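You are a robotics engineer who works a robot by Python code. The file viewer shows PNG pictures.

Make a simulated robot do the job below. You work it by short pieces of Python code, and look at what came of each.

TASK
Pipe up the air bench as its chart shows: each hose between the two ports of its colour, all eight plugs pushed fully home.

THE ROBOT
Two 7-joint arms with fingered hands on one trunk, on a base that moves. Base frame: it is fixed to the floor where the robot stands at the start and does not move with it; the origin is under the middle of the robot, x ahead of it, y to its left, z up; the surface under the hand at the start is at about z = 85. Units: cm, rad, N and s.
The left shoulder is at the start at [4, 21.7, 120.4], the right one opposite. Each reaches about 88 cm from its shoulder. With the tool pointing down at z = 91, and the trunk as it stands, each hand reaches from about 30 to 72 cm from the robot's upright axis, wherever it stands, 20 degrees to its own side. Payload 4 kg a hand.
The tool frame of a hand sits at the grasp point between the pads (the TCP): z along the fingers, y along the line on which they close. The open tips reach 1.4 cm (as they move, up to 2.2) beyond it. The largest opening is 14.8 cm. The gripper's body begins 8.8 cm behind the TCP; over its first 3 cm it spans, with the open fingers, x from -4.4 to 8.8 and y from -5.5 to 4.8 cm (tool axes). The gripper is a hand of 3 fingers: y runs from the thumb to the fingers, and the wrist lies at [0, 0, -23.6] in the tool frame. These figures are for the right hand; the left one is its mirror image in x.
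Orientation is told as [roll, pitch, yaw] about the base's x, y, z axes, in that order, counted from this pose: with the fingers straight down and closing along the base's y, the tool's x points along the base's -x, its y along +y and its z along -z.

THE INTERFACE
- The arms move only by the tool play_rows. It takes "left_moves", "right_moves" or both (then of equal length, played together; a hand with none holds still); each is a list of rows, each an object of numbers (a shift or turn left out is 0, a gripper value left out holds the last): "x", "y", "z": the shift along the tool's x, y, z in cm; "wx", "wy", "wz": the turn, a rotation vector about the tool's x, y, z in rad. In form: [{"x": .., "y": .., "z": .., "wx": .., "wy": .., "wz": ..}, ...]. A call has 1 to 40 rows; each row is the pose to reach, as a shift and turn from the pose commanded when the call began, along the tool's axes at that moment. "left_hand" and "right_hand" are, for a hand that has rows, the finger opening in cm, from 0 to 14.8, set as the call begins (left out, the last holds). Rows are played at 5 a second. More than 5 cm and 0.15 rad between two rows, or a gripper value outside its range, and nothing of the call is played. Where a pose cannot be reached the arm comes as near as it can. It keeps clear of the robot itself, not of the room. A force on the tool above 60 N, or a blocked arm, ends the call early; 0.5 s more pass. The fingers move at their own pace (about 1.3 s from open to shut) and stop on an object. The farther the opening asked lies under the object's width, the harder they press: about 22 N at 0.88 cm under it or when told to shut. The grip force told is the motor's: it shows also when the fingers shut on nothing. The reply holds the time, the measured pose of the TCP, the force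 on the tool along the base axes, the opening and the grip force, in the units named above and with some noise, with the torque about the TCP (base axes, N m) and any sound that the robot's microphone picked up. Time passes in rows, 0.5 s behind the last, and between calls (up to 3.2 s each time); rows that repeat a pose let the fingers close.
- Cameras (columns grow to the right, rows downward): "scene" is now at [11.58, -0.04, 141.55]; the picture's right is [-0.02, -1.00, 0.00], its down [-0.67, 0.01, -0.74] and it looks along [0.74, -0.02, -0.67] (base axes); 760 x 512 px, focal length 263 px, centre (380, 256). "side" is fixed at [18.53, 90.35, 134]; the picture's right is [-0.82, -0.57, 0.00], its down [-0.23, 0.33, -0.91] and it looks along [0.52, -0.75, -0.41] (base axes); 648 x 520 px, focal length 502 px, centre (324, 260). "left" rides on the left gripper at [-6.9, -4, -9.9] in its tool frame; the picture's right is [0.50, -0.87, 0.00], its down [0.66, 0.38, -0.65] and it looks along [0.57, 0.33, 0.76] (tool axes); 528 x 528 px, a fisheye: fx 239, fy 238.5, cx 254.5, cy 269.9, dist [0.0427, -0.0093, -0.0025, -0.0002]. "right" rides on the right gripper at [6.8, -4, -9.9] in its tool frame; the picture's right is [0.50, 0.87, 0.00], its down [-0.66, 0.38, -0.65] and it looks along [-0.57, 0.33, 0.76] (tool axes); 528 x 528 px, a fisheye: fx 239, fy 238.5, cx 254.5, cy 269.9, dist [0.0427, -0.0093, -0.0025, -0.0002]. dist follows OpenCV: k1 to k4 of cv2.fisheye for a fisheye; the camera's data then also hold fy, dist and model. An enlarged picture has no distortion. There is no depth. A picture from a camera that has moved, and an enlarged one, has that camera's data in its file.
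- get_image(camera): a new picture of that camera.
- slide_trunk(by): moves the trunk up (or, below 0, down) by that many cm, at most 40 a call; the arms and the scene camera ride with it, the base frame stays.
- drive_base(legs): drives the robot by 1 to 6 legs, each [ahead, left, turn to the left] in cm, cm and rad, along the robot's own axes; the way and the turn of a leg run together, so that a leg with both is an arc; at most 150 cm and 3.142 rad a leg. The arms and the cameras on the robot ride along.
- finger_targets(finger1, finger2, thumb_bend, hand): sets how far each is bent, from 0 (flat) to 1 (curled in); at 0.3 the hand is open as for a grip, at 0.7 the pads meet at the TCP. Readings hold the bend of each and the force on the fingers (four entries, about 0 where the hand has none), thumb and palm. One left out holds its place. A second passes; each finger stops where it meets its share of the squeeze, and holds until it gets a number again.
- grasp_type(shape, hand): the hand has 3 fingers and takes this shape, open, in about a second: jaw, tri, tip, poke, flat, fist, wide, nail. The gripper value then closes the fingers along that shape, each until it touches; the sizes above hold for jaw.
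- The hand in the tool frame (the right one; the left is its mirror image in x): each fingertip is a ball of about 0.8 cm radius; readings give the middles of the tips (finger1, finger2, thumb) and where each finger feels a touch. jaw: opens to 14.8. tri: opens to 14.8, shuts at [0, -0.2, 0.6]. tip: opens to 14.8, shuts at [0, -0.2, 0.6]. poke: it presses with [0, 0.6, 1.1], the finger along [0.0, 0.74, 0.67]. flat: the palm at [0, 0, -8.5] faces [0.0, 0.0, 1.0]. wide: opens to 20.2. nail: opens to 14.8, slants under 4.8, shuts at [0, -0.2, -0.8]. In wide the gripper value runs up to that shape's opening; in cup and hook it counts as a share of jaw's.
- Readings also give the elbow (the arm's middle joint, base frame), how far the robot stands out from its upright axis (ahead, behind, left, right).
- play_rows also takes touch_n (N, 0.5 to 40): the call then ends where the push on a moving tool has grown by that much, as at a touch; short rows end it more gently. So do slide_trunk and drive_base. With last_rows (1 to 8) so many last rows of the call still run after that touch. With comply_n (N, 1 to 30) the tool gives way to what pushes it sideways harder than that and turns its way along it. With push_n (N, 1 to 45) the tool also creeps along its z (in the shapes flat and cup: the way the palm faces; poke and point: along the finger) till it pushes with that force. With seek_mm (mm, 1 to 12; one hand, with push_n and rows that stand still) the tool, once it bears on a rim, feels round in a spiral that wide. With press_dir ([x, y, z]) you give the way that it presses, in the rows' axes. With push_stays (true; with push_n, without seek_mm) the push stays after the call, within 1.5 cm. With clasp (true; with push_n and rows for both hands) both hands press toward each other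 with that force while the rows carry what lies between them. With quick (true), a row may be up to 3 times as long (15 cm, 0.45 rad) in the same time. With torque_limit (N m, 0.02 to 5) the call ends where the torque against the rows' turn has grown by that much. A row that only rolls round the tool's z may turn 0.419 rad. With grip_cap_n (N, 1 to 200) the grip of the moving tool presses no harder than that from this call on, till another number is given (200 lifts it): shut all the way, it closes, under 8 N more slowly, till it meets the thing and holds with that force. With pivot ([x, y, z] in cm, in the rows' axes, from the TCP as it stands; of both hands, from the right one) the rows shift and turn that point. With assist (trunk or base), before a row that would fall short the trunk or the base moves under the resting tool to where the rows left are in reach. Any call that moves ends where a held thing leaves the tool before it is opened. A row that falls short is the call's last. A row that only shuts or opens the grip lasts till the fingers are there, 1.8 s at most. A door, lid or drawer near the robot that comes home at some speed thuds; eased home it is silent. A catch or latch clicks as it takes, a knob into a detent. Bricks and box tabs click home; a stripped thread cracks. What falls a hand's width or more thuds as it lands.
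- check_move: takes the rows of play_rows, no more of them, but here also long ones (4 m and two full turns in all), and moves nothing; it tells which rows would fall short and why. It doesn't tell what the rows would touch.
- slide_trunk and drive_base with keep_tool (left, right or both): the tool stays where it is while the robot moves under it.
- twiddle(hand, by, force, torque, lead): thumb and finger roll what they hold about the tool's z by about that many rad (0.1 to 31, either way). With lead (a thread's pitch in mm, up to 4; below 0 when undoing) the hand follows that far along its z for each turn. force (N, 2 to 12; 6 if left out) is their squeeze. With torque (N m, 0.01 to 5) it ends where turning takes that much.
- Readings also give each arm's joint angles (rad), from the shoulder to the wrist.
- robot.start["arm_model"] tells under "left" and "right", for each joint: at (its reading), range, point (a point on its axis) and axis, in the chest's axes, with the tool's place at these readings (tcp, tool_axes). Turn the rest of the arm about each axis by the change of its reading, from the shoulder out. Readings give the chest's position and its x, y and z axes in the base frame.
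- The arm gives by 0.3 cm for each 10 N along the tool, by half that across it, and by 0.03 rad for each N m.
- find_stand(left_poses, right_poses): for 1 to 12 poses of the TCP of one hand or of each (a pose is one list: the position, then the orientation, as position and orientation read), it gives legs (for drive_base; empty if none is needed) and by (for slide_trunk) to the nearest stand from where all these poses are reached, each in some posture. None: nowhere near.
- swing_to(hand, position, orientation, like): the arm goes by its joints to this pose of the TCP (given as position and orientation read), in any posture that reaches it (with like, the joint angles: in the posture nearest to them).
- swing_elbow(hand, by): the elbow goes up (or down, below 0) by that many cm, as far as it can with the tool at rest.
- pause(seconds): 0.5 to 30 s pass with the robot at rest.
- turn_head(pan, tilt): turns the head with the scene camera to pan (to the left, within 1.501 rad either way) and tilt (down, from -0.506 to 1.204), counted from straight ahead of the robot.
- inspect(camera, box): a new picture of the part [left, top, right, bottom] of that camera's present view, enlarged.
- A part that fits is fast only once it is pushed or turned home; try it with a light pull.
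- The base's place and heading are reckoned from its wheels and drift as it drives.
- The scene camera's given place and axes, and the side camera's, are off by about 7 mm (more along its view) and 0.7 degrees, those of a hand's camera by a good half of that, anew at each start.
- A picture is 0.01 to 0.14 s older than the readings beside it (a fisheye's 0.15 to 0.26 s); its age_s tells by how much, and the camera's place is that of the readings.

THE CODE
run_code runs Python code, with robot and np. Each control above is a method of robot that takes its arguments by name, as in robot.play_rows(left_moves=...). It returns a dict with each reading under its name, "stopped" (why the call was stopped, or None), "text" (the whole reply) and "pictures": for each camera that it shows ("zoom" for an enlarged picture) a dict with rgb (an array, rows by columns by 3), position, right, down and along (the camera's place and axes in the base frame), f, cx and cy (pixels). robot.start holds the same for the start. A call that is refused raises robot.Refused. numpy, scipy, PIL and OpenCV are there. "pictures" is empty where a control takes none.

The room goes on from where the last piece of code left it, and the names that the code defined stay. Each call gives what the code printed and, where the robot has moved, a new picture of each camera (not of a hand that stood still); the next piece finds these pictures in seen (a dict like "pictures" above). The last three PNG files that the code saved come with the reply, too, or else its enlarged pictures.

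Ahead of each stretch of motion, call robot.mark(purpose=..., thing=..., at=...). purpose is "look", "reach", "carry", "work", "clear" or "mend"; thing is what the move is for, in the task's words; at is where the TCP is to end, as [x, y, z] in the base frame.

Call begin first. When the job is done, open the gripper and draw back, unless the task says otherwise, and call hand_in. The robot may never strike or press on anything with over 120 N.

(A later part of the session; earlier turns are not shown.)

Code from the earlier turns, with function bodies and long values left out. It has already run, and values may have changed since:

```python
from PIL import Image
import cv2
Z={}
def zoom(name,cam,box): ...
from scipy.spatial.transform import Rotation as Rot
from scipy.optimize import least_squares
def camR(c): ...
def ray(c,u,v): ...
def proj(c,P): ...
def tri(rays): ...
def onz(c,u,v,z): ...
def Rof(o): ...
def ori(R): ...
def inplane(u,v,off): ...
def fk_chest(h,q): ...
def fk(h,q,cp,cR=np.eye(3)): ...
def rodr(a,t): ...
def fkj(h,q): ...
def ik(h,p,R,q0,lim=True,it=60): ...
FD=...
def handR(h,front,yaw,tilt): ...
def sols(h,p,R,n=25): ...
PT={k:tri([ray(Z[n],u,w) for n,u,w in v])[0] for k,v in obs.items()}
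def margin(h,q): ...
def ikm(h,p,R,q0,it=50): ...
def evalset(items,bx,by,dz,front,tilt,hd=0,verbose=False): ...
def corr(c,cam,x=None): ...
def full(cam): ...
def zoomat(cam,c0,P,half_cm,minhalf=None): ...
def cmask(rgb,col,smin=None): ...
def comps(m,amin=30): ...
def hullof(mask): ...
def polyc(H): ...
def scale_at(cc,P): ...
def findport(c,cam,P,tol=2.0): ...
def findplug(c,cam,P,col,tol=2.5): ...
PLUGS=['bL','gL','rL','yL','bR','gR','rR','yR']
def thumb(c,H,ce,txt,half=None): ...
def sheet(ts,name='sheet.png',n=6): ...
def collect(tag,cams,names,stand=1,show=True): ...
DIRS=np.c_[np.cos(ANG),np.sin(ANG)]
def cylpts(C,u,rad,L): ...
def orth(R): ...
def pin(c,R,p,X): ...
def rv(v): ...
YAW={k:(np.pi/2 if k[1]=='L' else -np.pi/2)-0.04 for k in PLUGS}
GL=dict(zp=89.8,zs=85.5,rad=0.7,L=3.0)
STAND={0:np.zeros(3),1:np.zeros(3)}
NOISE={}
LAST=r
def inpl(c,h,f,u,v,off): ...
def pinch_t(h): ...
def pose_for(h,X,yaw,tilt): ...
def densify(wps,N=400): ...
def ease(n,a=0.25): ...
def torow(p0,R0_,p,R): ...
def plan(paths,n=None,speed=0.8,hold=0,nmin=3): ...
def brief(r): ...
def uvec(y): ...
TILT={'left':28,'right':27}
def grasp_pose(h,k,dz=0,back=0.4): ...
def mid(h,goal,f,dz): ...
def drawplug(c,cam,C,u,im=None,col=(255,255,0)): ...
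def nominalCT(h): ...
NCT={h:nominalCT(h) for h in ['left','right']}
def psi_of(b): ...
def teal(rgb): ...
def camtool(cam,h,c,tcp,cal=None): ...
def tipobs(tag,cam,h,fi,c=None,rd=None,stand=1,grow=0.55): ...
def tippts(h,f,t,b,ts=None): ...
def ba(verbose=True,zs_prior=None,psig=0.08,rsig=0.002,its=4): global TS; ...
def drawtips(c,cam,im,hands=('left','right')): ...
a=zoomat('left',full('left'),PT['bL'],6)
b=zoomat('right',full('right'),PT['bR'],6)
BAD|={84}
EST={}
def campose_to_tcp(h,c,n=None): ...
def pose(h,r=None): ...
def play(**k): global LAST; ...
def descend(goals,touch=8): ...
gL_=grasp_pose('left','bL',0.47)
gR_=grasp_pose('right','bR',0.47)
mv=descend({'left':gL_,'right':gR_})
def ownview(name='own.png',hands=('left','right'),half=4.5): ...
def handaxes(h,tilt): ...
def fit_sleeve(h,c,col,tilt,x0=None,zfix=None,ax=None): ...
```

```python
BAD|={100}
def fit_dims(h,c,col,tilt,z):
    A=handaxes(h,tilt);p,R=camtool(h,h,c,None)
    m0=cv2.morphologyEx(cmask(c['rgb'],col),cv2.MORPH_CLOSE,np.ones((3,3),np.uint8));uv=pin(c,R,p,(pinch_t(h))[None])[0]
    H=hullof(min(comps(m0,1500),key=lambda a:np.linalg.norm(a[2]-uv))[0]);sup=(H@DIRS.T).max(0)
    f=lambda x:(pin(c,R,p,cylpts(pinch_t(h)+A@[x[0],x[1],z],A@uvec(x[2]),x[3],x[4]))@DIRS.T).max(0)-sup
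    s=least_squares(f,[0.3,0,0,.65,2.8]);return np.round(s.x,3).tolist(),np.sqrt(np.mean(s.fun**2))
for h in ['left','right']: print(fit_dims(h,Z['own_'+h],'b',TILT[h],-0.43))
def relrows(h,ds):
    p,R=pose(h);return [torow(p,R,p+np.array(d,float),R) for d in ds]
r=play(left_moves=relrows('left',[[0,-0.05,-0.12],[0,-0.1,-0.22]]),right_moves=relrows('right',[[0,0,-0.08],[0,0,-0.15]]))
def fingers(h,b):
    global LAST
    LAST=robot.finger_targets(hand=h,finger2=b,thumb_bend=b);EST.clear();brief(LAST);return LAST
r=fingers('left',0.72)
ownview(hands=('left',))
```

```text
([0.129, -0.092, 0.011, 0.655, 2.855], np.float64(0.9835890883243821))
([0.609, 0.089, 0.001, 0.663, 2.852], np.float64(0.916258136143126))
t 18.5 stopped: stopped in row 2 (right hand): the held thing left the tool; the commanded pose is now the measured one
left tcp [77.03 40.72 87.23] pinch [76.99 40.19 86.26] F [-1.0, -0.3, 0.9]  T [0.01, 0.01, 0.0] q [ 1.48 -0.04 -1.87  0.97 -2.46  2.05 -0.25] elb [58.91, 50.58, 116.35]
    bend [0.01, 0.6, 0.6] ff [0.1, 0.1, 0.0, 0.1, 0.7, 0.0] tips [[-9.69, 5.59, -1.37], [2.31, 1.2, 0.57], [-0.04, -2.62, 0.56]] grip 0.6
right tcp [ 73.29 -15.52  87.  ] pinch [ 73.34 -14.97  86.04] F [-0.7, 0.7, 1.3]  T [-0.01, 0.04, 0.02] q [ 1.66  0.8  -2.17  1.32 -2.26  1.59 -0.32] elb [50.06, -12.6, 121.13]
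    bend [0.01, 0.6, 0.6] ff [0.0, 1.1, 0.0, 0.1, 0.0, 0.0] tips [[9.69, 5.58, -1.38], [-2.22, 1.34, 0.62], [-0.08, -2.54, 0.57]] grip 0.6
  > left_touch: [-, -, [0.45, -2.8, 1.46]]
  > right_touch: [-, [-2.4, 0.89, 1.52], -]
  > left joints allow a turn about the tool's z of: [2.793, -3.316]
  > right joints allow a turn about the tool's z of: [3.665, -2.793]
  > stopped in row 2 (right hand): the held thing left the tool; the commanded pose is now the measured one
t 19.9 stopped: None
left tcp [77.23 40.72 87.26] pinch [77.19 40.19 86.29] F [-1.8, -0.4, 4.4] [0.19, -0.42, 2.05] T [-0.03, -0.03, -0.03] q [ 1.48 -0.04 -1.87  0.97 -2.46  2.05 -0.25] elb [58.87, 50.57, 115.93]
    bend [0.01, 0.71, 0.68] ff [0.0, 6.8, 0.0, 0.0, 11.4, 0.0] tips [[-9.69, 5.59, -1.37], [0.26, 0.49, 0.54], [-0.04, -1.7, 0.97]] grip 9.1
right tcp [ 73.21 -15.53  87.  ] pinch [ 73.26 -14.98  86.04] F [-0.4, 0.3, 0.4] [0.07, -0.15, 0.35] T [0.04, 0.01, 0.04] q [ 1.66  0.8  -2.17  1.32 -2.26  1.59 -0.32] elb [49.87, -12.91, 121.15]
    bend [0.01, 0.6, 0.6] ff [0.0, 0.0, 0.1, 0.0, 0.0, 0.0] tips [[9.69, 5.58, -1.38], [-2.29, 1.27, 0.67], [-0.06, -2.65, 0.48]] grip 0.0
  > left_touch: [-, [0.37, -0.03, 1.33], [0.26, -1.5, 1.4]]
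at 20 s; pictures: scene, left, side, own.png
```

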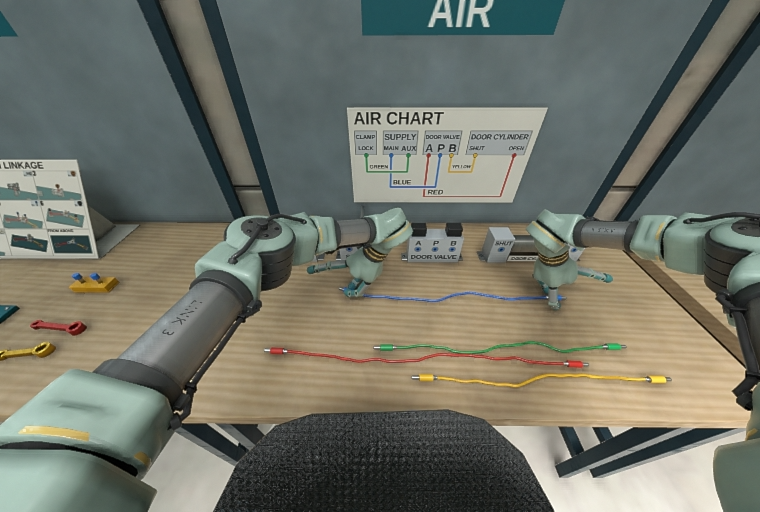

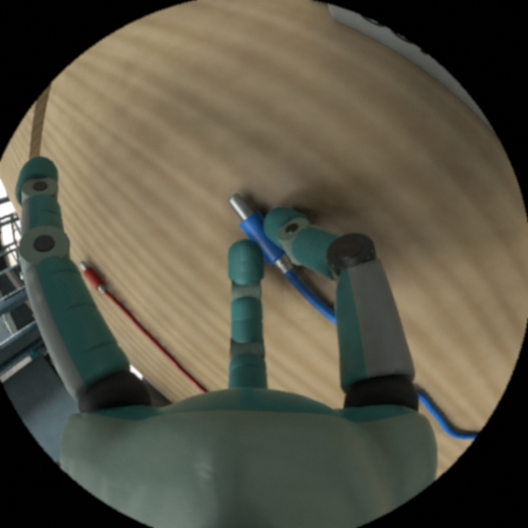

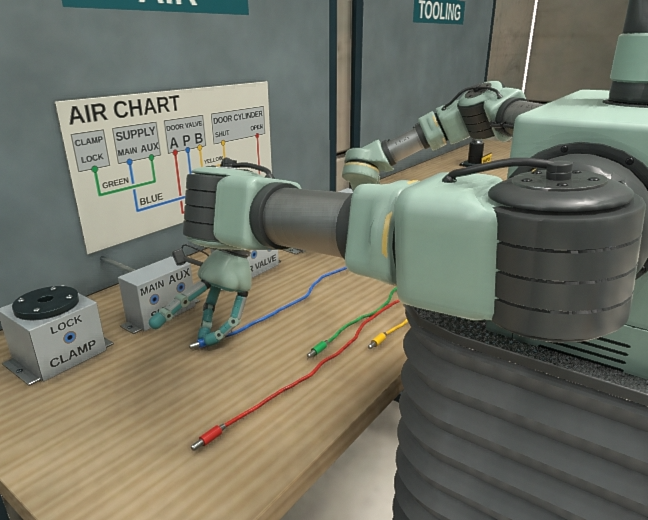

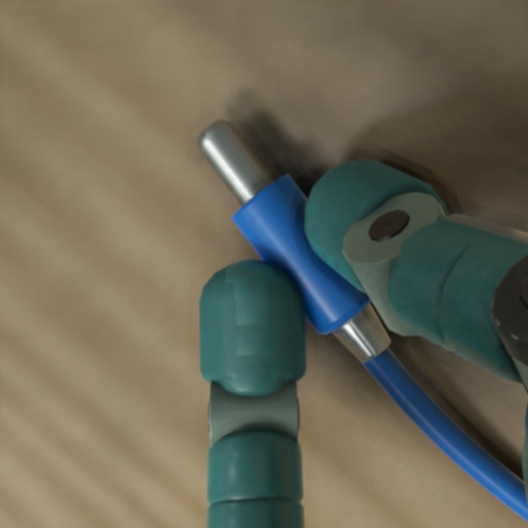

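```python
GL.update(rad=0.66,L=2.85)
print(fit_sleeve('left',Z['own_left'],'b',28,x0=np.array([0.4,-0.3,-0.35,-0.3,0])))
A=handaxes('left',28)
for t in LAST['left_fingertips'][1:]+[[0.37,-0.03,1.33],[0.26,-1.5,1.4]]: print(A.T@(np.array(t)-pinch_t('left')))
a=zoomat('side',full('side'),PT['bL']+[0,0,1],5,minhalf=30);b=zoomat('scene',full('scene'),PT['bL']+[0,0,1],5,minhalf=25)
Image.fromarray(np.hstack([a['rgb'][:512],b['rgb']])).save('v1.png')
print(LAST['text'])
```

```text
(array([ 0.48, -0.31, -0.56, -0.42,  0.22]), np.float64(0.9249498918151511))
[0.81 0.55 0.5 ]
[ 0.27 -1.49 -0.28]
[ 0.86  0.16 -0.37]
[ 0.33 -1.17 -0.73]
time_s: 19.9
left_position: [77.23, 40.72, 87.26]
left_orientation: [0.255, -0.425, 0.914]
left_wrist_force: [-1.8, -0.4, 4.4]
left_mean force: [0.19, -0.42, 2.05]
left_wrist_torque: [-0.03, -0.03, -0.03]
left_finger_gap: 10.94
left_grasp_force: 9.1
left_shape: fingers
left_bend: [0.01, 0.71, 0.68]
left_finger forces: [0.0, 6.8, 0.0, 0.0, 11.4, 0.0]
left_fingertips: [[-9.69, 5.59, -1.37], [0.26, 0.49, 0.54], [-0.04, -1.7, 0.97]]
left_touch: [-, [0.37, -0.03, 1.33], [0.26, -1.5, 1.4]]
left_joint angles: [1.478, -0.037, -1.874, 0.967, -2.459, 2.051, -0.251]
left_elbow: [58.87, 50.57, 115.93]
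right_position: [73.21, -15.53, 87.0]
right_orientation: [0.243, 0.41, 2.074]
right_wrist_force: [-0.4, 0.3, 0.4]
right_mean force: [0.07, -0.15, 0.35]
right_wrist_torque: [0.04, 0.01, 0.04]
right_finger_gap: 11.41
right_grasp_force: 0.0
right_shape: fingers
right_bend: [0.01, 0.6, 0.6]
right_finger forces: [0.0, 0.0, 0.1, 0.0, 0.0, 0.0]
right_fingertips: [[9.69, 5.58, -1.38], [-2.29, 1.27, 0.67], [-0.06, -2.65, 0.48]]
right_joint angles: [1.66, 0.798, -2.168, 1.325, -2.26, 1.593, -0.318]
right_elbow: [49.87, -12.91, 121.15]
trunk travel left (down, up): [-37.6, 13.0]
robot x, y, heading: [18.84, 33.37, -0.001]
stands out: [67.9, 27.6, 27.6, 59.3]
chest position: [19.11, 33.1, 120.49]
chest axes: [[1.0, -0.0032, -0.0048], [0.0032, 1.0, 0.0019], [0.0047, -0.0019, 1.0]]
head pan, tilt: [-0.019, 0.735]
at 21 s; pictures: v1.png
```

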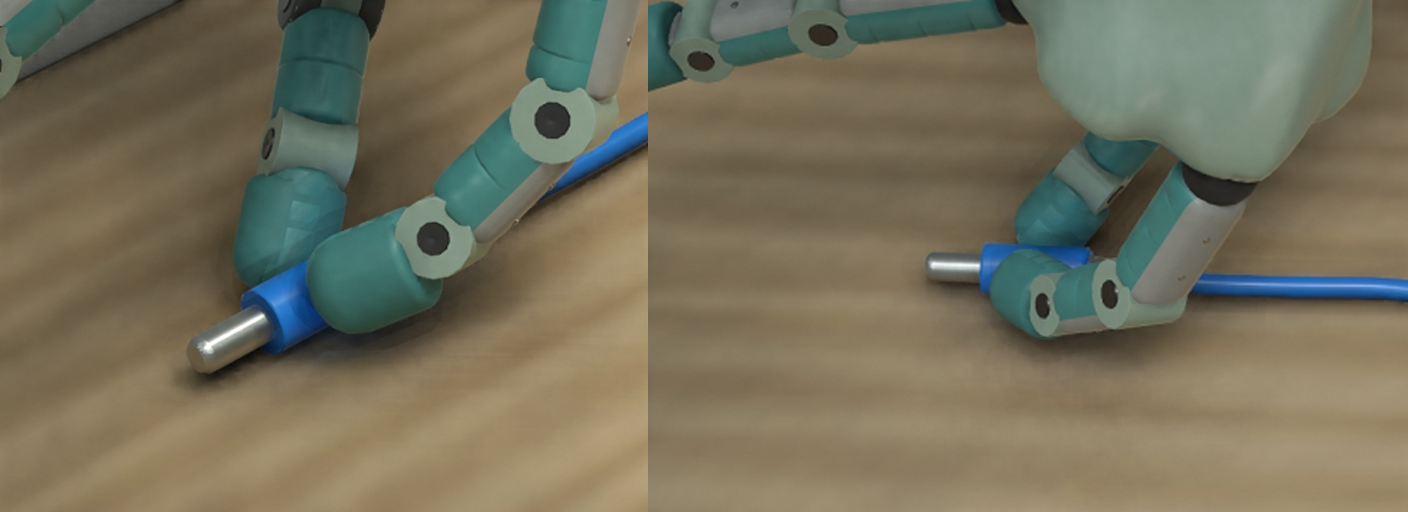

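```python
def world(c,cam):
    cc=corr(c,cam)
    if cam=='side':
        s=STAND[0];Rz=rv([0,0,s[2]]);c0=np.array([60,15,0.]);cc['position']=Rz@(cc['position']-c0)+c0+[s[0],s[1],0]
        for k in('right','down','along'):cc[k]=Rz@cc[k]
    return cc
ca,cb,ch=world(a,'side'),world(b,'scene'),world(Z['own_left'],'left')
T1=tri([ray(ca,203,355),ray(cb,279,267),ray(ch,213,130)]);T2=tri([ray(ca,265,323),ray(cb,335,268),ray(ch,263,196)])
print(T1,T2);d=T1[0]-T2[0];print(np.linalg.norm(d),np.degrees(np.arctan2(d[1],d[0])),np.degrees(np.arcsin(d[2]/np.linalg.norm(d))))
print(a['position'],b['position'],ch['position'],a['age_s'],ch['age_s'])
old=Z['own_left'];ownview('own2.png',hands=('left',))
Image.fromarray(np.hstack([old['rgb'],Z['own_left']['rgb']])).save('own2.png')
```

```text
(array([78.11, 43.32, 85.33]), [0.37229407537100784, 0.18948206194731687, 0.3232810627226435]) (array([77.77, 41.81, 85.48]), [0.22421096171154958, 0.0895165957955464, 0.18342525583029923])
1.5571722794027696 77.66294977375259 -5.662726365519459
[ 18.53  90.35 134.  ] [ 30.22  32.94 141.64] [83.68 38.4  97.96] 0.048 0.234
at 21 s; pictures: own2.png
```

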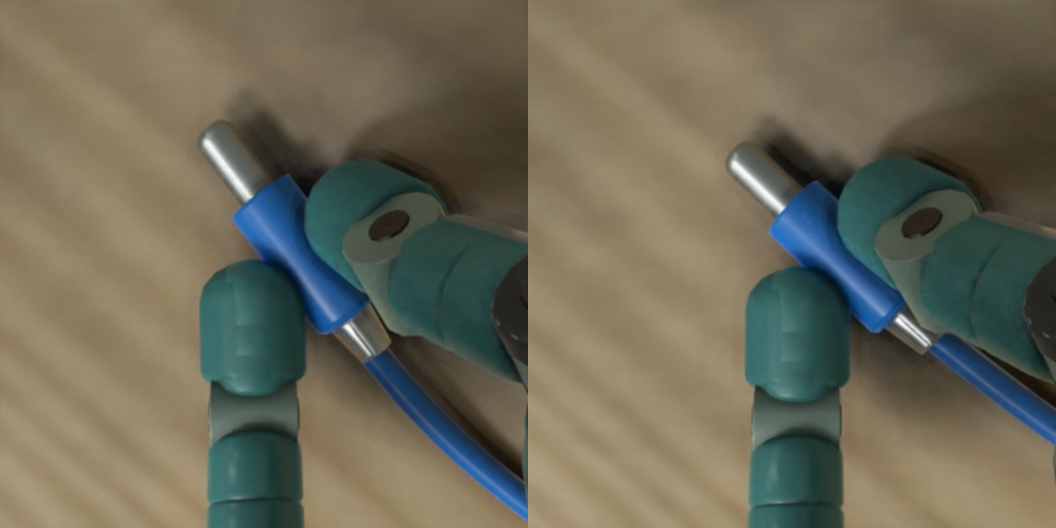

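```python
print(fit_sleeve('left',Z['own_left'],'b',28,x0=np.array([0.4,-0.3,-0.35,-0.1,0])))
ch=world(Z['own_left'],'left')
T1=tri([ray(ca,203,355),ray(cb,279,267),ray(ch,739-528,151)]);T2=tri([ray(ca,265,323),ray(cb,335,268),ray(ch,797-528,205)])
print(T1,T2);d=T1[0]-T2[0];print(np.linalg.norm(d),np.degrees(np.arctan2(d[1],d[0])),np.degrees(np.arcsin(d[2]/np.linalg.norm(d))))
LAST=robot.pause(seconds=0.5);brief(LAST)
```

```text
(array([ 0.25, -0.41, -0.5 , -0.5 ,  0.51]), np.float64(2.3168578112972638))
(array([77.88, 43.29, 85.48]), [0.20279027528934457, 0.15463490236666574, 0.14518650861232438]) (array([77.73, 41.75, 85.5 ]), [0.1458075580599671, 0.1364293818174297, 0.09787657198307749])
1.545934294266569 84.09766726645023 -0.7927357423482297
t 21.3 stopped: None
left tcp [77.16 40.74 87.3 ] pinch [77.12 40.21 86.34] F [-1.7, 0.5, 4.8] [-2.16, -0.12, 4.61] T [-0.01, -0.01, -0.03] q [ 1.48 -0.04 -1.87  0.96 -2.46  2.05 -0.25] elb [58.87, 50.57, 115.93]
    bend [0.01, 0.7, 0.68] ff [0.1, 8.4, 0.1, 0.0, 13.2, 0.0] tips [[-9.69, 5.59, -1.37], [0.61, 0.34, 0.5], [0.02, -1.81, 0.97]] grip 10.5
right tcp [ 73.22 -15.52  87.01] pinch [ 73.26 -14.97  86.05] F [-0.1, 0.0, -0.4] [-0.59, 0.13, 0.13] T [0.03, -0.02, -0.02] q [ 1.66  0.8  -2.17  1.32 -2.26  1.59 -0.32] elb [49.63, -12.83, 121.12]
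    bend [0.01, 0.6, 0.6] ff [0.0, 0.0, 0.0, 0.0, 0.0, 0.0] tips [[9.69, 5.58, -1.38], [-2.29, 1.27, 0.67], [0.07, -2.59, 0.59]] grip 0.0
  > left_touch: [-, [0.77, -0.14, 1.26], [0.33, -1.67, 1.39]]
at 21 s; pictures: scene, side
```

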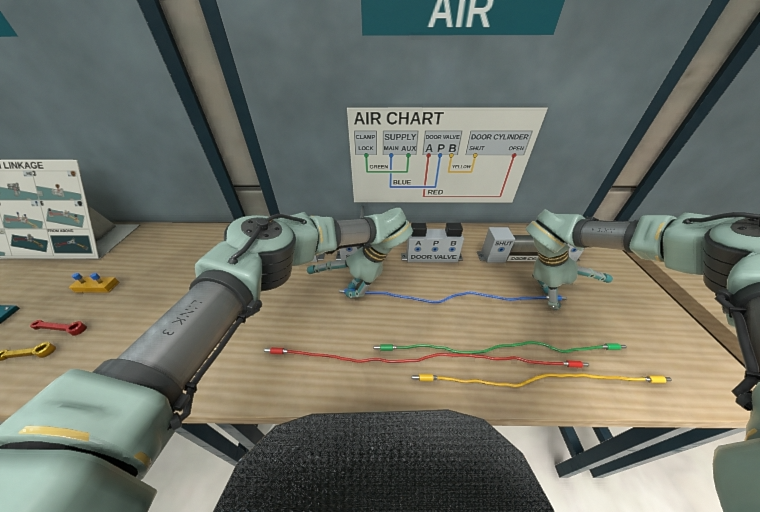

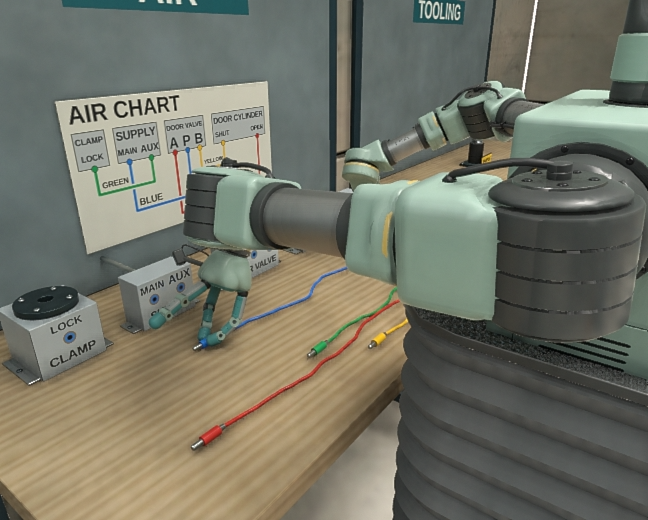

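```python
r=fingers('right',0.72)
```

```text
t 22.7 stopped: None
left tcp [77.16 40.74 87.3 ] pinch [77.12 40.21 86.34] F [-1.9, 0.6, 4.5] [-2.01, 0.65, 4.74] T [-0.04, -0.06, 0.0] q [ 1.48 -0.04 -1.87  0.96 -2.46  2.05 -0.25] elb [58.87, 50.57, 115.93]
    bend [0.01, 0.7, 0.68] ff [0.1, 8.5, 0.0, 0.0, 13.2, 0.0] tips [[-9.69, 5.59, -1.37], [0.74, 0.27, 0.51], [0.02, -1.81, 0.97]] grip 11.1
right tcp [ 73.22 -15.52  87.01] pinch [ 73.26 -14.97  86.06] F [0.1, 0.3, 0.0] [0.33, 0.15, -0.03] T [0.01, 0.0, -0.02] q [ 1.66  0.8  -2.17  1.32 -2.26  1.59 -0.32] elb [49.63, -12.83, 121.12]
    bend [0.01, 0.64, 0.7] ff [0.0, 10.2, 0.0, 0.0, 9.8, 0.0] tips [[9.69, 5.58, -1.38], [-1.31, 1.27, 0.92], [0.06, -0.18, 0.46]] grip 9.6
  > left_touch: [-, [0.78, -0.17, 1.29], [0.37, -1.55, 1.38]]
  > right_touch: [-, [-1.01, 0.93, 0.95], [-0.35, -0.09, 1.12]]
at 23 s; pictures: scene, right, side
```

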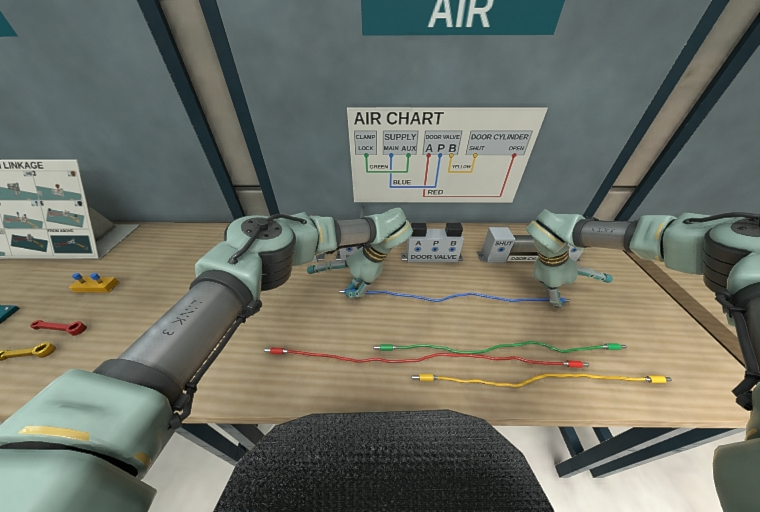

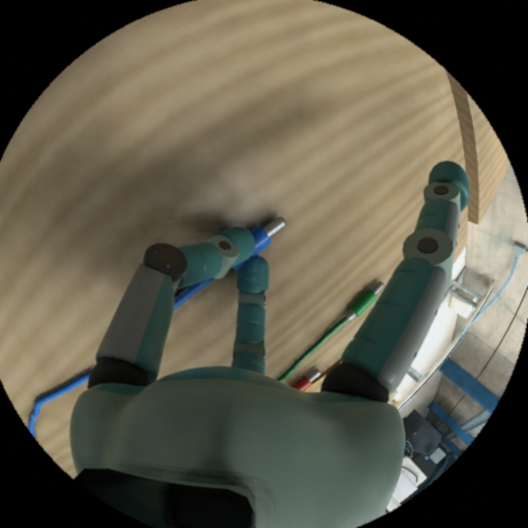

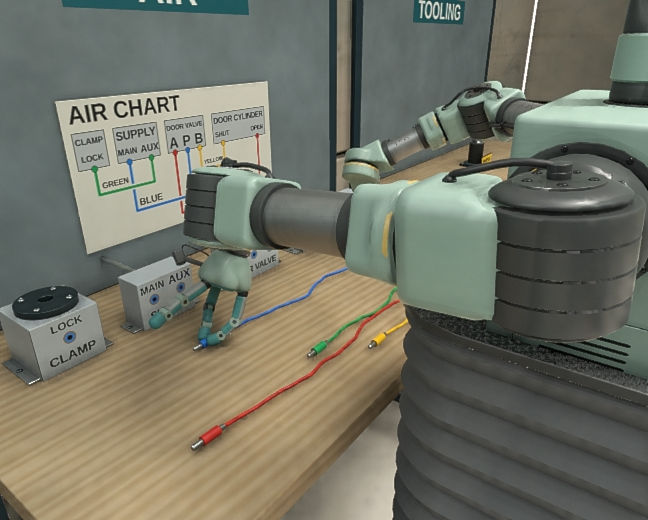

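```python
ownview('own3.png')
a=zoomat('scene',full('scene'),PT['bR']+[0,0,1],5,minhalf=25)
print(fit_sleeve('right',Z['own_right'],'b',27,x0=np.array([0.6,0,-0.35,0,0])))
Image.fromarray(a['rgb']).save('v2.png')
```

```text
(array([ 0.93, -0.74, -0.07,  0.69,  0.52]), np.float64(3.53265397903889))
at 23 s; pictures: own3.png, v2.png
```

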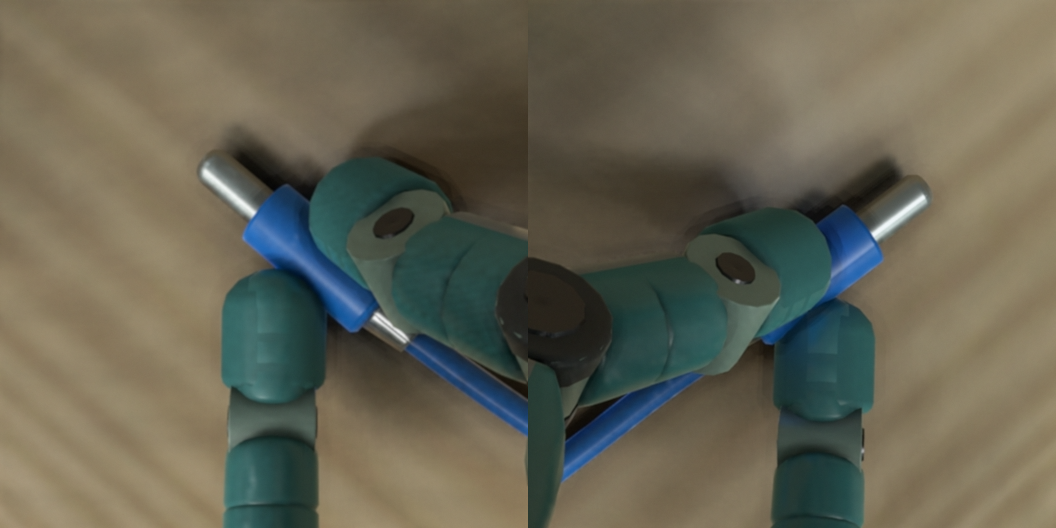

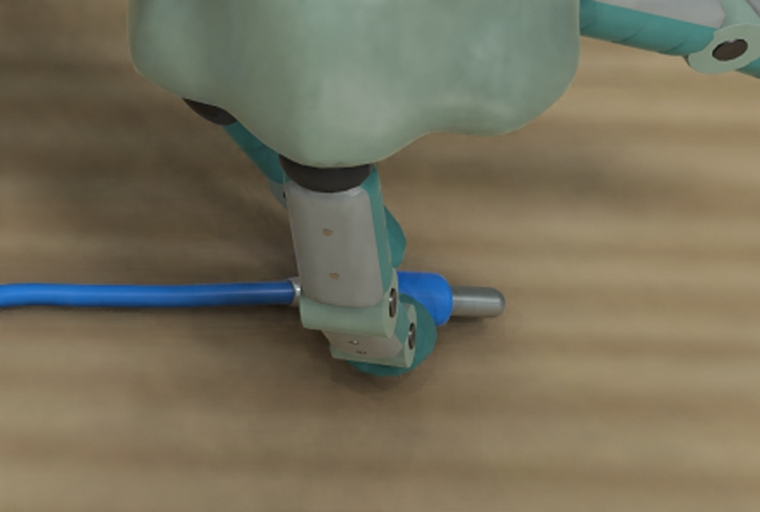

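```python
pl,Rl=pose('left');pr,Rr=pose('right')
mv=plan({'left':[(pl+[0,-0.2,2.5],Rl),(pl+[0,-1.5,8],Rl)],'right':[(pr+[0,0.3,2.5],Rr),(pr+[0,4,8],Rr)]},n=7)
robot.mark(purpose='carry',thing='blue hose',at=[float(v) for v in pl+[0,-1.5,8]])
r=play(**mv)
```

```text
t 24.2 stopped: stopped in row 6 (left hand): the held thing left the tool; the commanded pose is now the measured one
left tcp [77.27 40.27 91.52] pinch [77.23 39.74 90.55] F [0.5, 1.0, 0.9]  T [-0.01, 0.01, -0.02] q [ 1.57 -0.04 -1.89  1.   -2.41  2.11 -0.28] elb [58.98, 50.7, 119.45]
    bend [0.01, 0.72, 0.69] ff [0.1, 0.0, 0.0, 0.0, 0.0, 0.1] tips [[-9.69, 5.59, -1.37], [0.21, 0.25, 0.29], [0.02, -1.41, 0.95]] grip 0.1
right tcp [ 73.25 -14.28  91.93] pinch [ 73.29 -13.73  90.97] F [0.0, 0.4, 0.3]  T [0.03, 0.02, 0.01] q [ 1.77  0.8  -2.19  1.4  -2.25  1.7  -0.35] elb [49.66, -12.59, 124.48]
    bend [0.0, 0.64, 0.72] ff [0.1, 8.9, 0.0, 0.1, 8.8, 0.1] tips [[9.69, 5.58, -1.38], [-1.31, 1.27, 0.92], [0.02, -0.24, 0.4]] grip 9.0
  > right_touch: [-, [-0.96, 0.8, 0.89], [-0.49, -0.26, 1.09]]
  > left joints allow a turn about the tool's z of: [2.793, -3.491]
  > right joints allow a turn about the tool's z of: [3.665, -2.618]
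  > stopped in row 6 (left hand): the held thing left the tool; the commanded pose is now the measured one
at 24 s; pictures: scene, right, left, side
```

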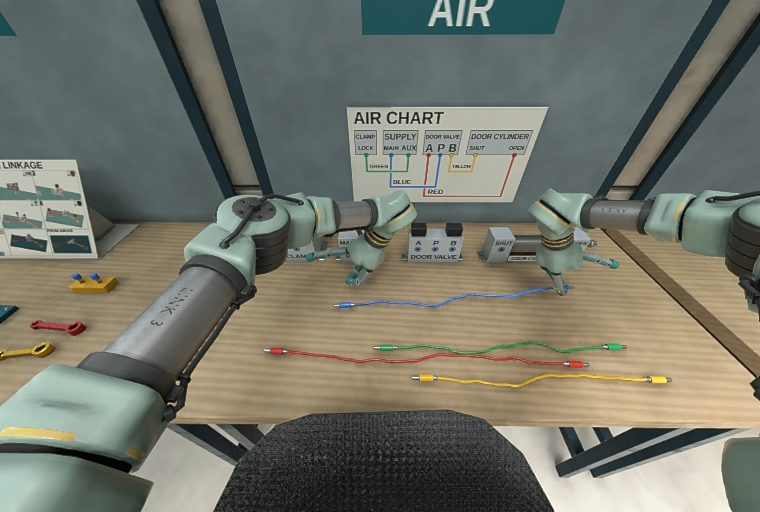

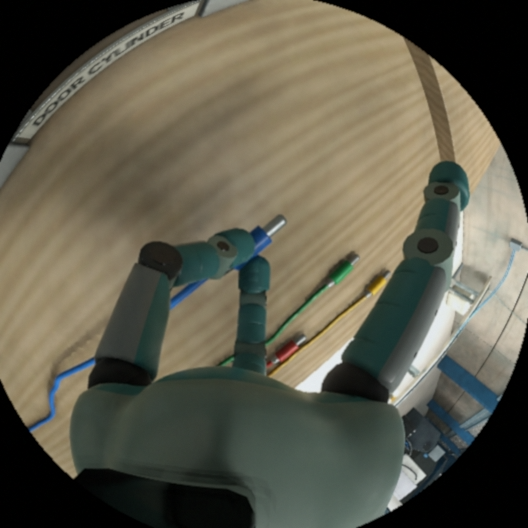

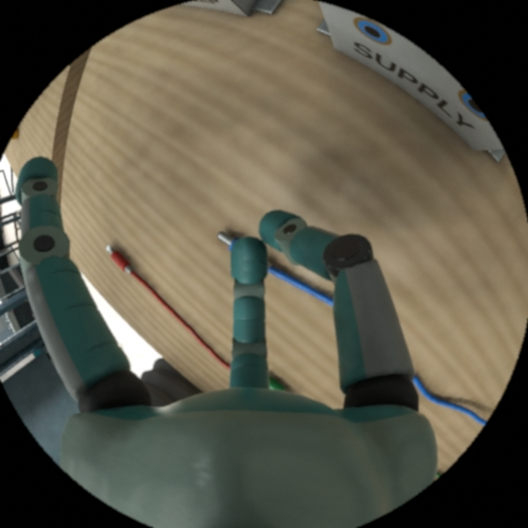

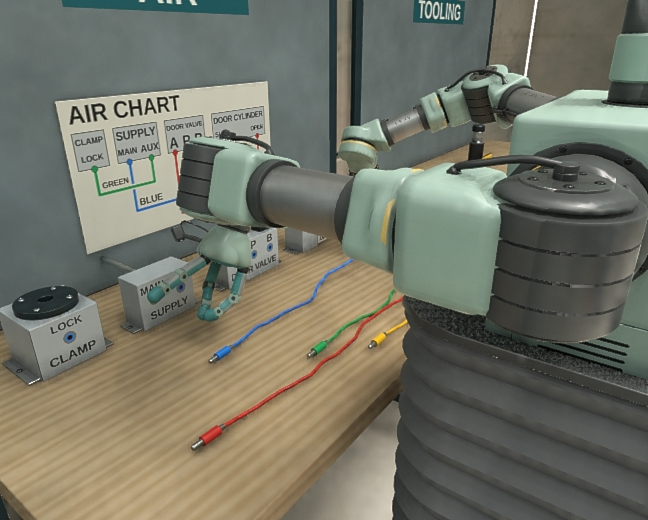

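```python
ownview('own4.png')
V={}
for h,cam in [('left','scene'),('left','side'),('right','scene')]:
    p,R=pose(h);V[h,cam]=zoomat(cam,full(cam),p+R@pinch_t(h),5,minhalf=22)
Image.fromarray(np.hstack([v['rgb'][:512,60:620] for v in V.values()])).save('v3.png')
```

```text
at 25 s; pictures: own4.png, v3.png
```

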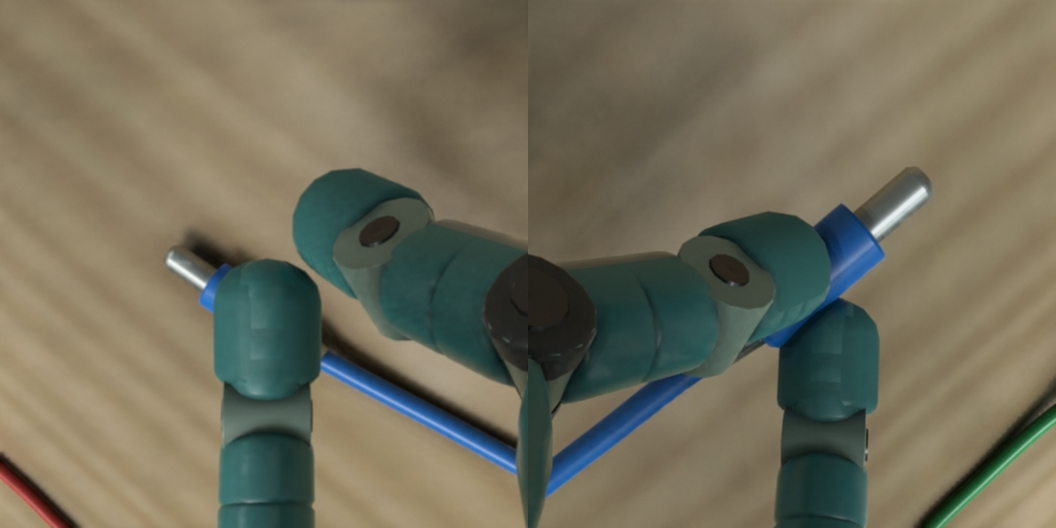

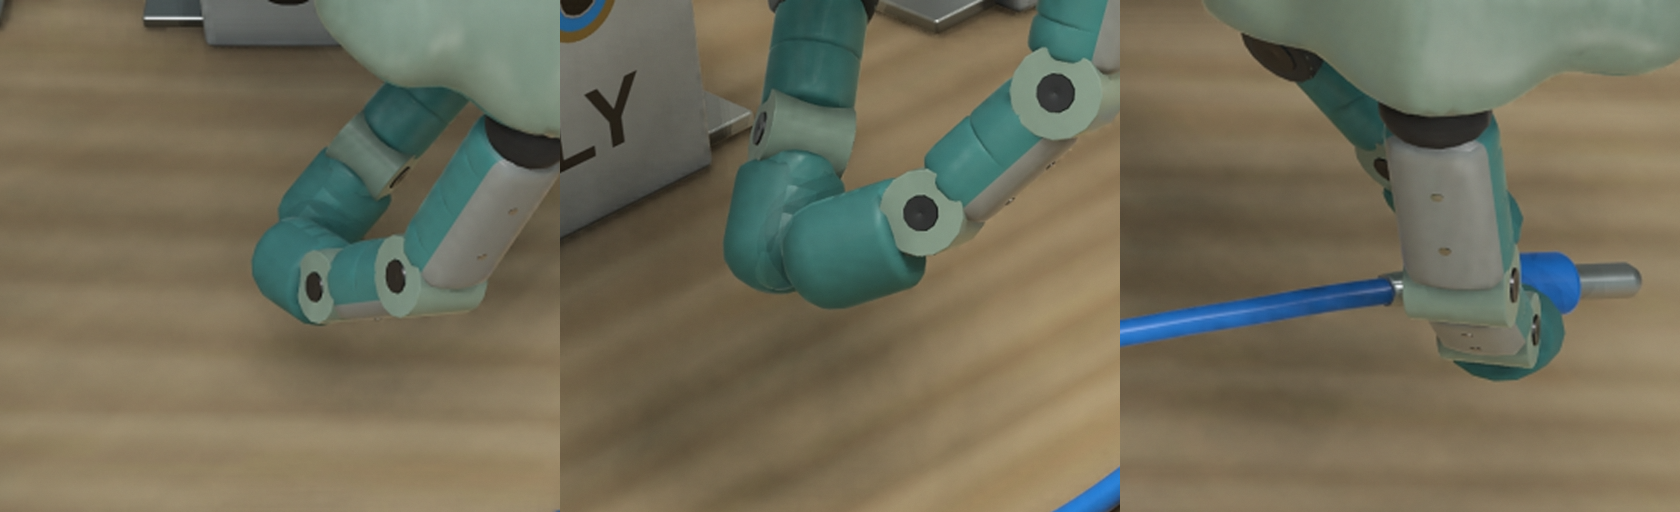

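```python
h='right';cb=world(V['right','scene'],'scene');ch=world(Z['own_right'],'right')
T1=tri([ray(cb,1641-1120+60,281),ray(ch,922-528,175)]);T2=tri([ray(cb,1578-1120+60,281),ray(ch,864-528,229)])
print(T1,T2);d=T1[0]-T2[0];print(np.linalg.norm(d),np.degrees(np.arctan2(d[1],d[0])),np.degrees(np.arcsin(d[2]/np.linalg.norm(d))))
p,R=campose_to_tcp(h,Z['own_right']);A=handaxes(h,27)
toH=lambda X:A.T@(R.T@(X-p)-pinch_t(h))
print('tip',toH(T1[0]),'front',toH(T2[0]))
for t in LAST['right_fingertips'][1:]+[[-0.96,0.8,0.89],[-0.49,-0.26,1.09]]: print(A.T@(np.array(t)-pinch_t(h)))
ims=[drawtips(Z['own_right'],'right',Z['own_right']['rgb'].copy(),('right',))[:512],drawtips(Z['own_left'],'left',Z['own_left']['rgb'].copy(),('left',))[:512],drawtips(V['right','scene'],'scene',V['right','scene']['rgb'].copy(),('right',))[:512]]
Image.fromarray(np.hstack(ims)).save('v4.png')
# left camera's view of the right hand
c0=full('left');a=zoomat('left',c0,p+R@pinch_t(h),4);print(a is None)
a=zoomat('side',full('side'),p+R@pinch_t(h),5,minhalf=25);Image.fromarray(a['rgb']).save('v5.png')
```

```text
(array([ 72.59, -17.65,  90.87]), [0.12773658649985245, 0.12773658649985362]) (array([ 72.58, -16.12,  90.95]), [0.1874053581071232, 0.1874053581071181])
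1.5285226921333686 -89.85029393186686 -3.042761737025148
tip [ 4.01 -0.41 -0.17] front [ 2.49 -0.52 -0.09]
[ 0.52 -1.75 -0.09]
[0.64 0.22 0.55]
[ 0.57 -1.17 -0.03]
[ 0.55 -0.02 -0.27]
True
at 25 s; pictures: v4.png, v5.png
```

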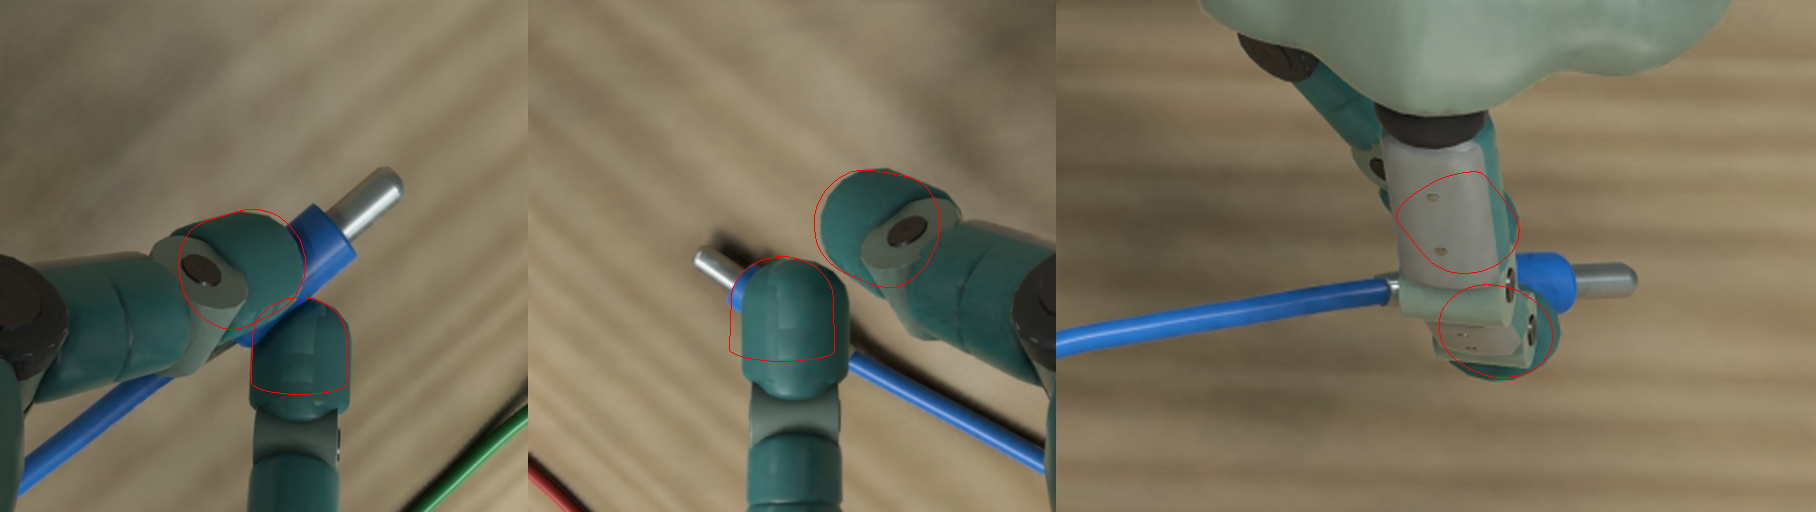

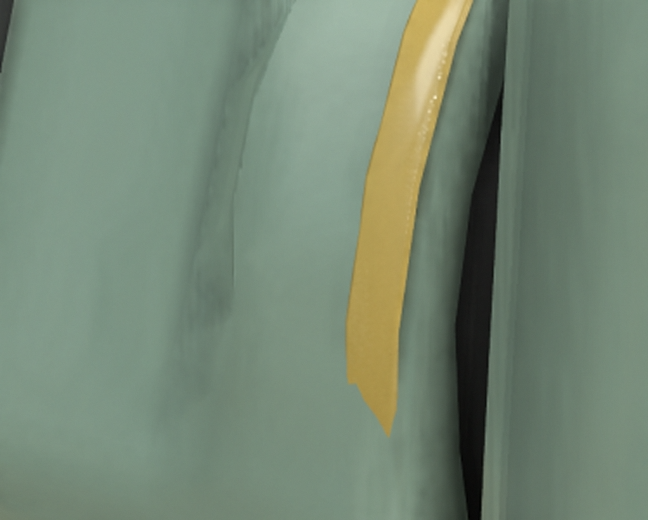

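```python
def locate(k,guess,cams=('scene','side'),yaw0=None,tol=3.0,name='loc.png',zfree=False):
    vs=[];ts=[]
    for cam in cams:
        c=zoomat(cam,full(cam),guess,5)
        if c is None: continue
        b=findplug(c,cam,guess,k[0],tol)
        if b is None: print('not seen',cam);continue
        cc=world(c,cam);vs.append((cam,cc,(b[2]@DIRS.T).max(0),scale_at(cc,guess)));ts.append(thumb(c,b[2],b[1],cam))
    def f(x):
        out=[];u=np.array([np.cos(x[2])*np.cos(x[4]),np.sin(x[2])*np.cos(x[4]),np.sin(x[4])])
        for cam,cc,sup,sc in vs:
            d=((pin(cc,camR(cc),cc['position'],cylpts(np.array([x[0],x[1],GL['zs']+x[3]]),u,GL['rad'],GL['L']))@DIRS.T).max(0)-sup)/sc
            out+=[(d[:8]-d[8:])/2*(2 if cam in('left','right') else 1),(d[:8]+d[8:]-2*d.mean())]
        return np.r_[np.concatenate(out),x[3]*(0.3 if zfree else 100),x[4]*(0.3 if zfree else 100)]
    s=least_squares(f,[guess[0],guess[1],YAW[k] if yaw0 is None else yaw0,0,0]);sheet(ts,name,len(ts))
    print(k,s.x,np.degrees(s.x[2]),'res',np.sqrt(np.mean(s.fun**2)),[v[0] for v in vs])
    return np.array([s.x[0],s.x[1],GL['zs']+s.x[3]]),s.x[2]
g=onz(corr(full('scene'),'scene'),344,305.5,85.7);print(g)
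P1,y1=locate('bL',g,('scene',));P2,y2=locate('bL',g,('side',));P3,y3=locate('bL',g)
h='left';c=Z['own_left'];cc=world(c,h);print('spigot tip by hand camera',onz(cc,171,254,85.7),P3+uvec(y3)*(1.42+1.5))
print(campose_to_tcp(h,c)[0],pose(h)[0])
```

```text
[72.59 41.67 85.7 ]
bL [72.72 41.36  1.6  -0.   -0.  ] 91.54977900553953 res 0.018521557903655023 ['scene']
bL [72.71 41.38  1.61 -0.    0.  ] 92.48761174999898 res 0.024769383651512454 ['side']
bL [72.72 41.37  1.61 -0.   -0.  ] 91.97935616856165 res 0.02387410704670581 ['scene', 'side']
spigot tip by hand camera [72.98 44.29 85.7 ] [72.62 44.29 85.72]
[77.28 40.24 91.58] [77.27 40.27 91.52]
at 25 s; pictures: loc.png
```

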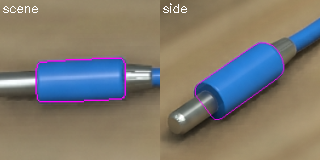

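```python
PB=np.array([72.95,41.37,85.72]);YB=np.radians(91)
def gpose(h,C,yaw,z,back=0.55,tilt=None):
    X=np.array(C,float)-back*uvec(yaw);X[2]=z;return pose_for(h,X,yaw,tilt or TILT[h])
g=gpose('left',PB,YB,87.9)
robot.mark(purpose='mend',thing='blue hose, left plug',at=[float(v) for v in gpose('left',PB,YB,86.0)[0]])
r=fingers('left',0.635)
p,R=pose('left')
r=play(**plan({'left':[(p*0.3+g[0]*0.7+[0,0,0.6],g[1]),g]},n=6))
```

```text
t 25.6 stopped: None
left tcp [77.27 40.31 91.57] pinch [77.23 39.78 90.6 ] F [0.3, -1.5, -0.3] [-0.12, -0.14, -0.17] T [-0.01, 0.02, -0.03] q [ 1.57 -0.04 -1.89  1.01 -2.41  2.11 -0.28] elb [59.07, 50.62, 119.36]
    bend [0.01, 0.63, 0.63] ff [0.0, 0.1, 0.0, 0.0, 0.0, 0.1] tips [[-9.69, 5.59, -1.37], [1.71, 1.05, 0.53], [0.04, -2.1, 0.62]] grip 0.0
right tcp [ 73.35 -14.24  92.05] pinch [ 73.39 -13.69  91.1 ] F [0.4, -0.2, 0.4] [-0.08, 0.09, -0.58] T [-0.04, 0.01, 0.0] q [ 1.77  0.8  -2.19  1.4  -2.25  1.7  -0.35] elb [49.35, -12.88, 124.41]
    bend [0.0, 0.64, 0.72] ff [0.0, 8.8, 0.0, 0.0, 8.8, 0.0] tips [[9.69, 5.58, -1.38], [-1.31, 1.27, 0.92], [0.02, -0.24, 0.4]] grip 9.0
  > right_touch: [-, [-0.98, 0.8, 0.94], [-0.55, -0.16, 1.1]]
t 27.2 stopped: None
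left tcp [72.82 41.36 88.9 ] pinch [72.83 40.83 87.94] F [0.0, 1.3, -0.1]  T [0.01, 0.0, 0.0] q [ 1.52  0.05 -1.87  1.22 -2.43  2.14 -0.06] elb [59.31, 53.64, 118.09]
    bend [0.01, 0.63, 0.63] ff [0.1, 0.0, 0.0, 0.0, 0.0, 0.0] tips [[-9.69, 5.59, -1.37], [1.75, 1.14, 0.59], [0.04, -2.1, 0.62]] grip 0.1
right tcp [ 73.35 -14.23  92.05] pinch [ 73.39 -13.68  91.1 ] F [0.2, -0.3, 0.6]  T [-0.02, 0.06, -0.01] q [ 1.77  0.8  -2.19  1.4  -2.25  1.7  -0.35] elb [49.68, -12.82, 124.04]
    bend [0.0, 0.64, 0.72] ff [0.0, 8.8, 0.0, 0.0, 8.8, 0.1] tips [[9.69, 5.58, -1.38], [-1.31, 1.27, 0.92], [0.02, -0.24, 0.4]] grip 8.8
  > right_touch: [-, [-0.95, 0.85, 0.94], [-0.5, -0.17, 1.11]]
  > left joints allow a turn about the tool's z of: [3.142, -3.316]
at 27 s; pictures: scene, left, side
```

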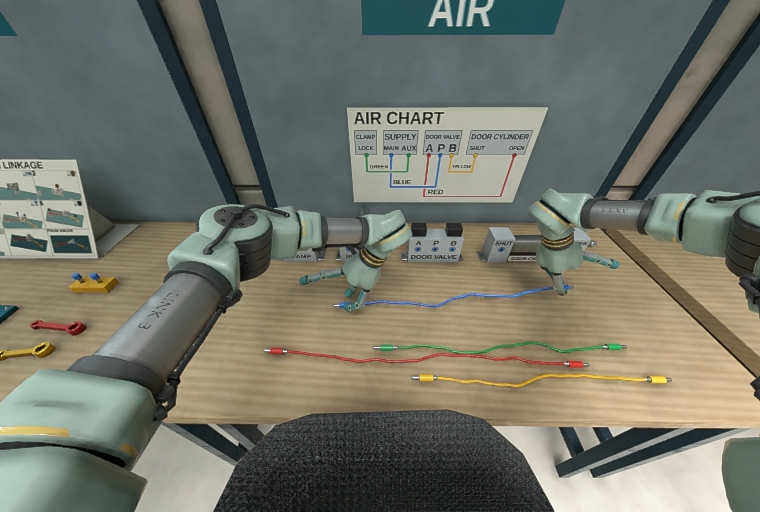

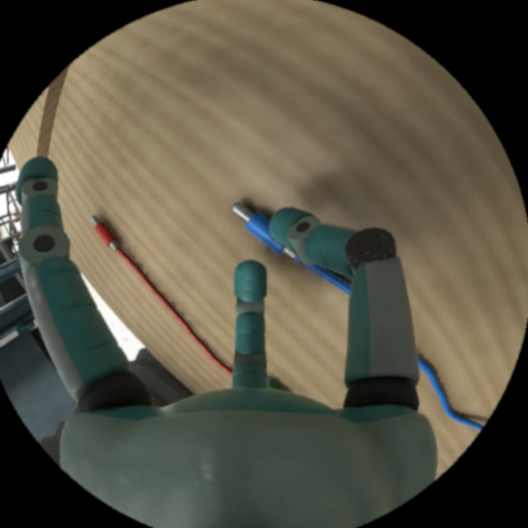

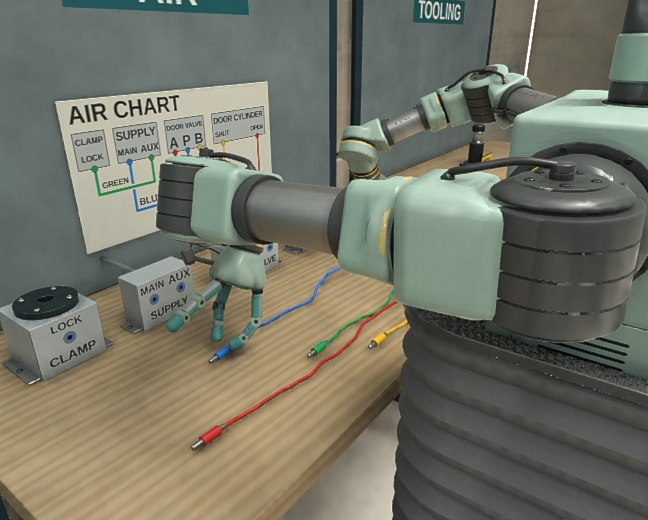

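```python
def sleeve_on_table(h,col,guess,yaw0,name='own5.png',zs=None):
    zs=zs or GL['zs'];c=zoomat(h,full(h),guess,4.5);cc=world(c,h);R=camR(cc);p=cc['position']
    m0=cv2.morphologyEx(cmask(c['rgb'],col),cv2.MORPH_CLOSE,np.ones((3,3),np.uint8));uv=proj(cc,guess)
    H=hullof(min(comps(m0,800),key=lambda a:np.linalg.norm(a[2]-uv))[0]);pr=H@DIRS.T;sup=pr.max(0)
    hsv=cv2.cvtColor(np.ascontiguousarray(c['rgb']),cv2.COLOR_RGB2HSV)
    occ=cv2.dilate(cv2.morphologyEx(((hsv[...,0]>=(88 if col=='g' else 50))&(hsv[...,0]<=97)&(hsv[...,1]>25)&(cv2.dilate(m0,np.ones((7,7),np.uint8))==0)).astype(np.uint8),cv2.MORPH_OPEN,np.ones((7,7),np.uint8)),np.ones((17,17),np.uint8))
    S=H[pr.argmax(0)].astype(int).clip(0,527);ok=occ[S[:,1],S[:,0]]==0
    def f(x):
        d=(pin(cc,R,p,cylpts(np.array([x[0],x[1],zs]),uvec(x[2]),GL['rad'],GL['L']))@DIRS.T).max(0)-sup
        return np.r_[np.where(ok,d,np.minimum(d,0)),(x[2]-yaw0)*30]
    s=least_squares(f,[guess[0],guess[1],yaw0],loss='soft_l1',f_scale=2);C=np.array([s.x[0],s.x[1],zs])
    im=drawplug(c,h,C,uvec(s.x[2]))
    for q,o in zip(S,ok): cv2.circle(im,tuple(q.tolist()),2,(0,255,0) if o else (255,0,0),-1)
    tp,tR=campose_to_tcp(h,c);EST[h]=(tp,tR)
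    print(h,'sleeve',C,round(np.degrees(s.x[2]),1),'res',round(np.sqrt(np.mean(s.fun**2)),1),ok.sum(),'pinch now',tp+tR@pinch_t(h))
    return C,s.x[2],im
C,y,im=sleeve_on_table('left','b',PB,YB);Image.fromarray(im).save('own5.png')
```

```text
left sleeve [72.91 41.3  85.72] 92.4 res 3.2 13 pinch now [72.89 40.71 87.95]
at 27 s; pictures: own5.png
```

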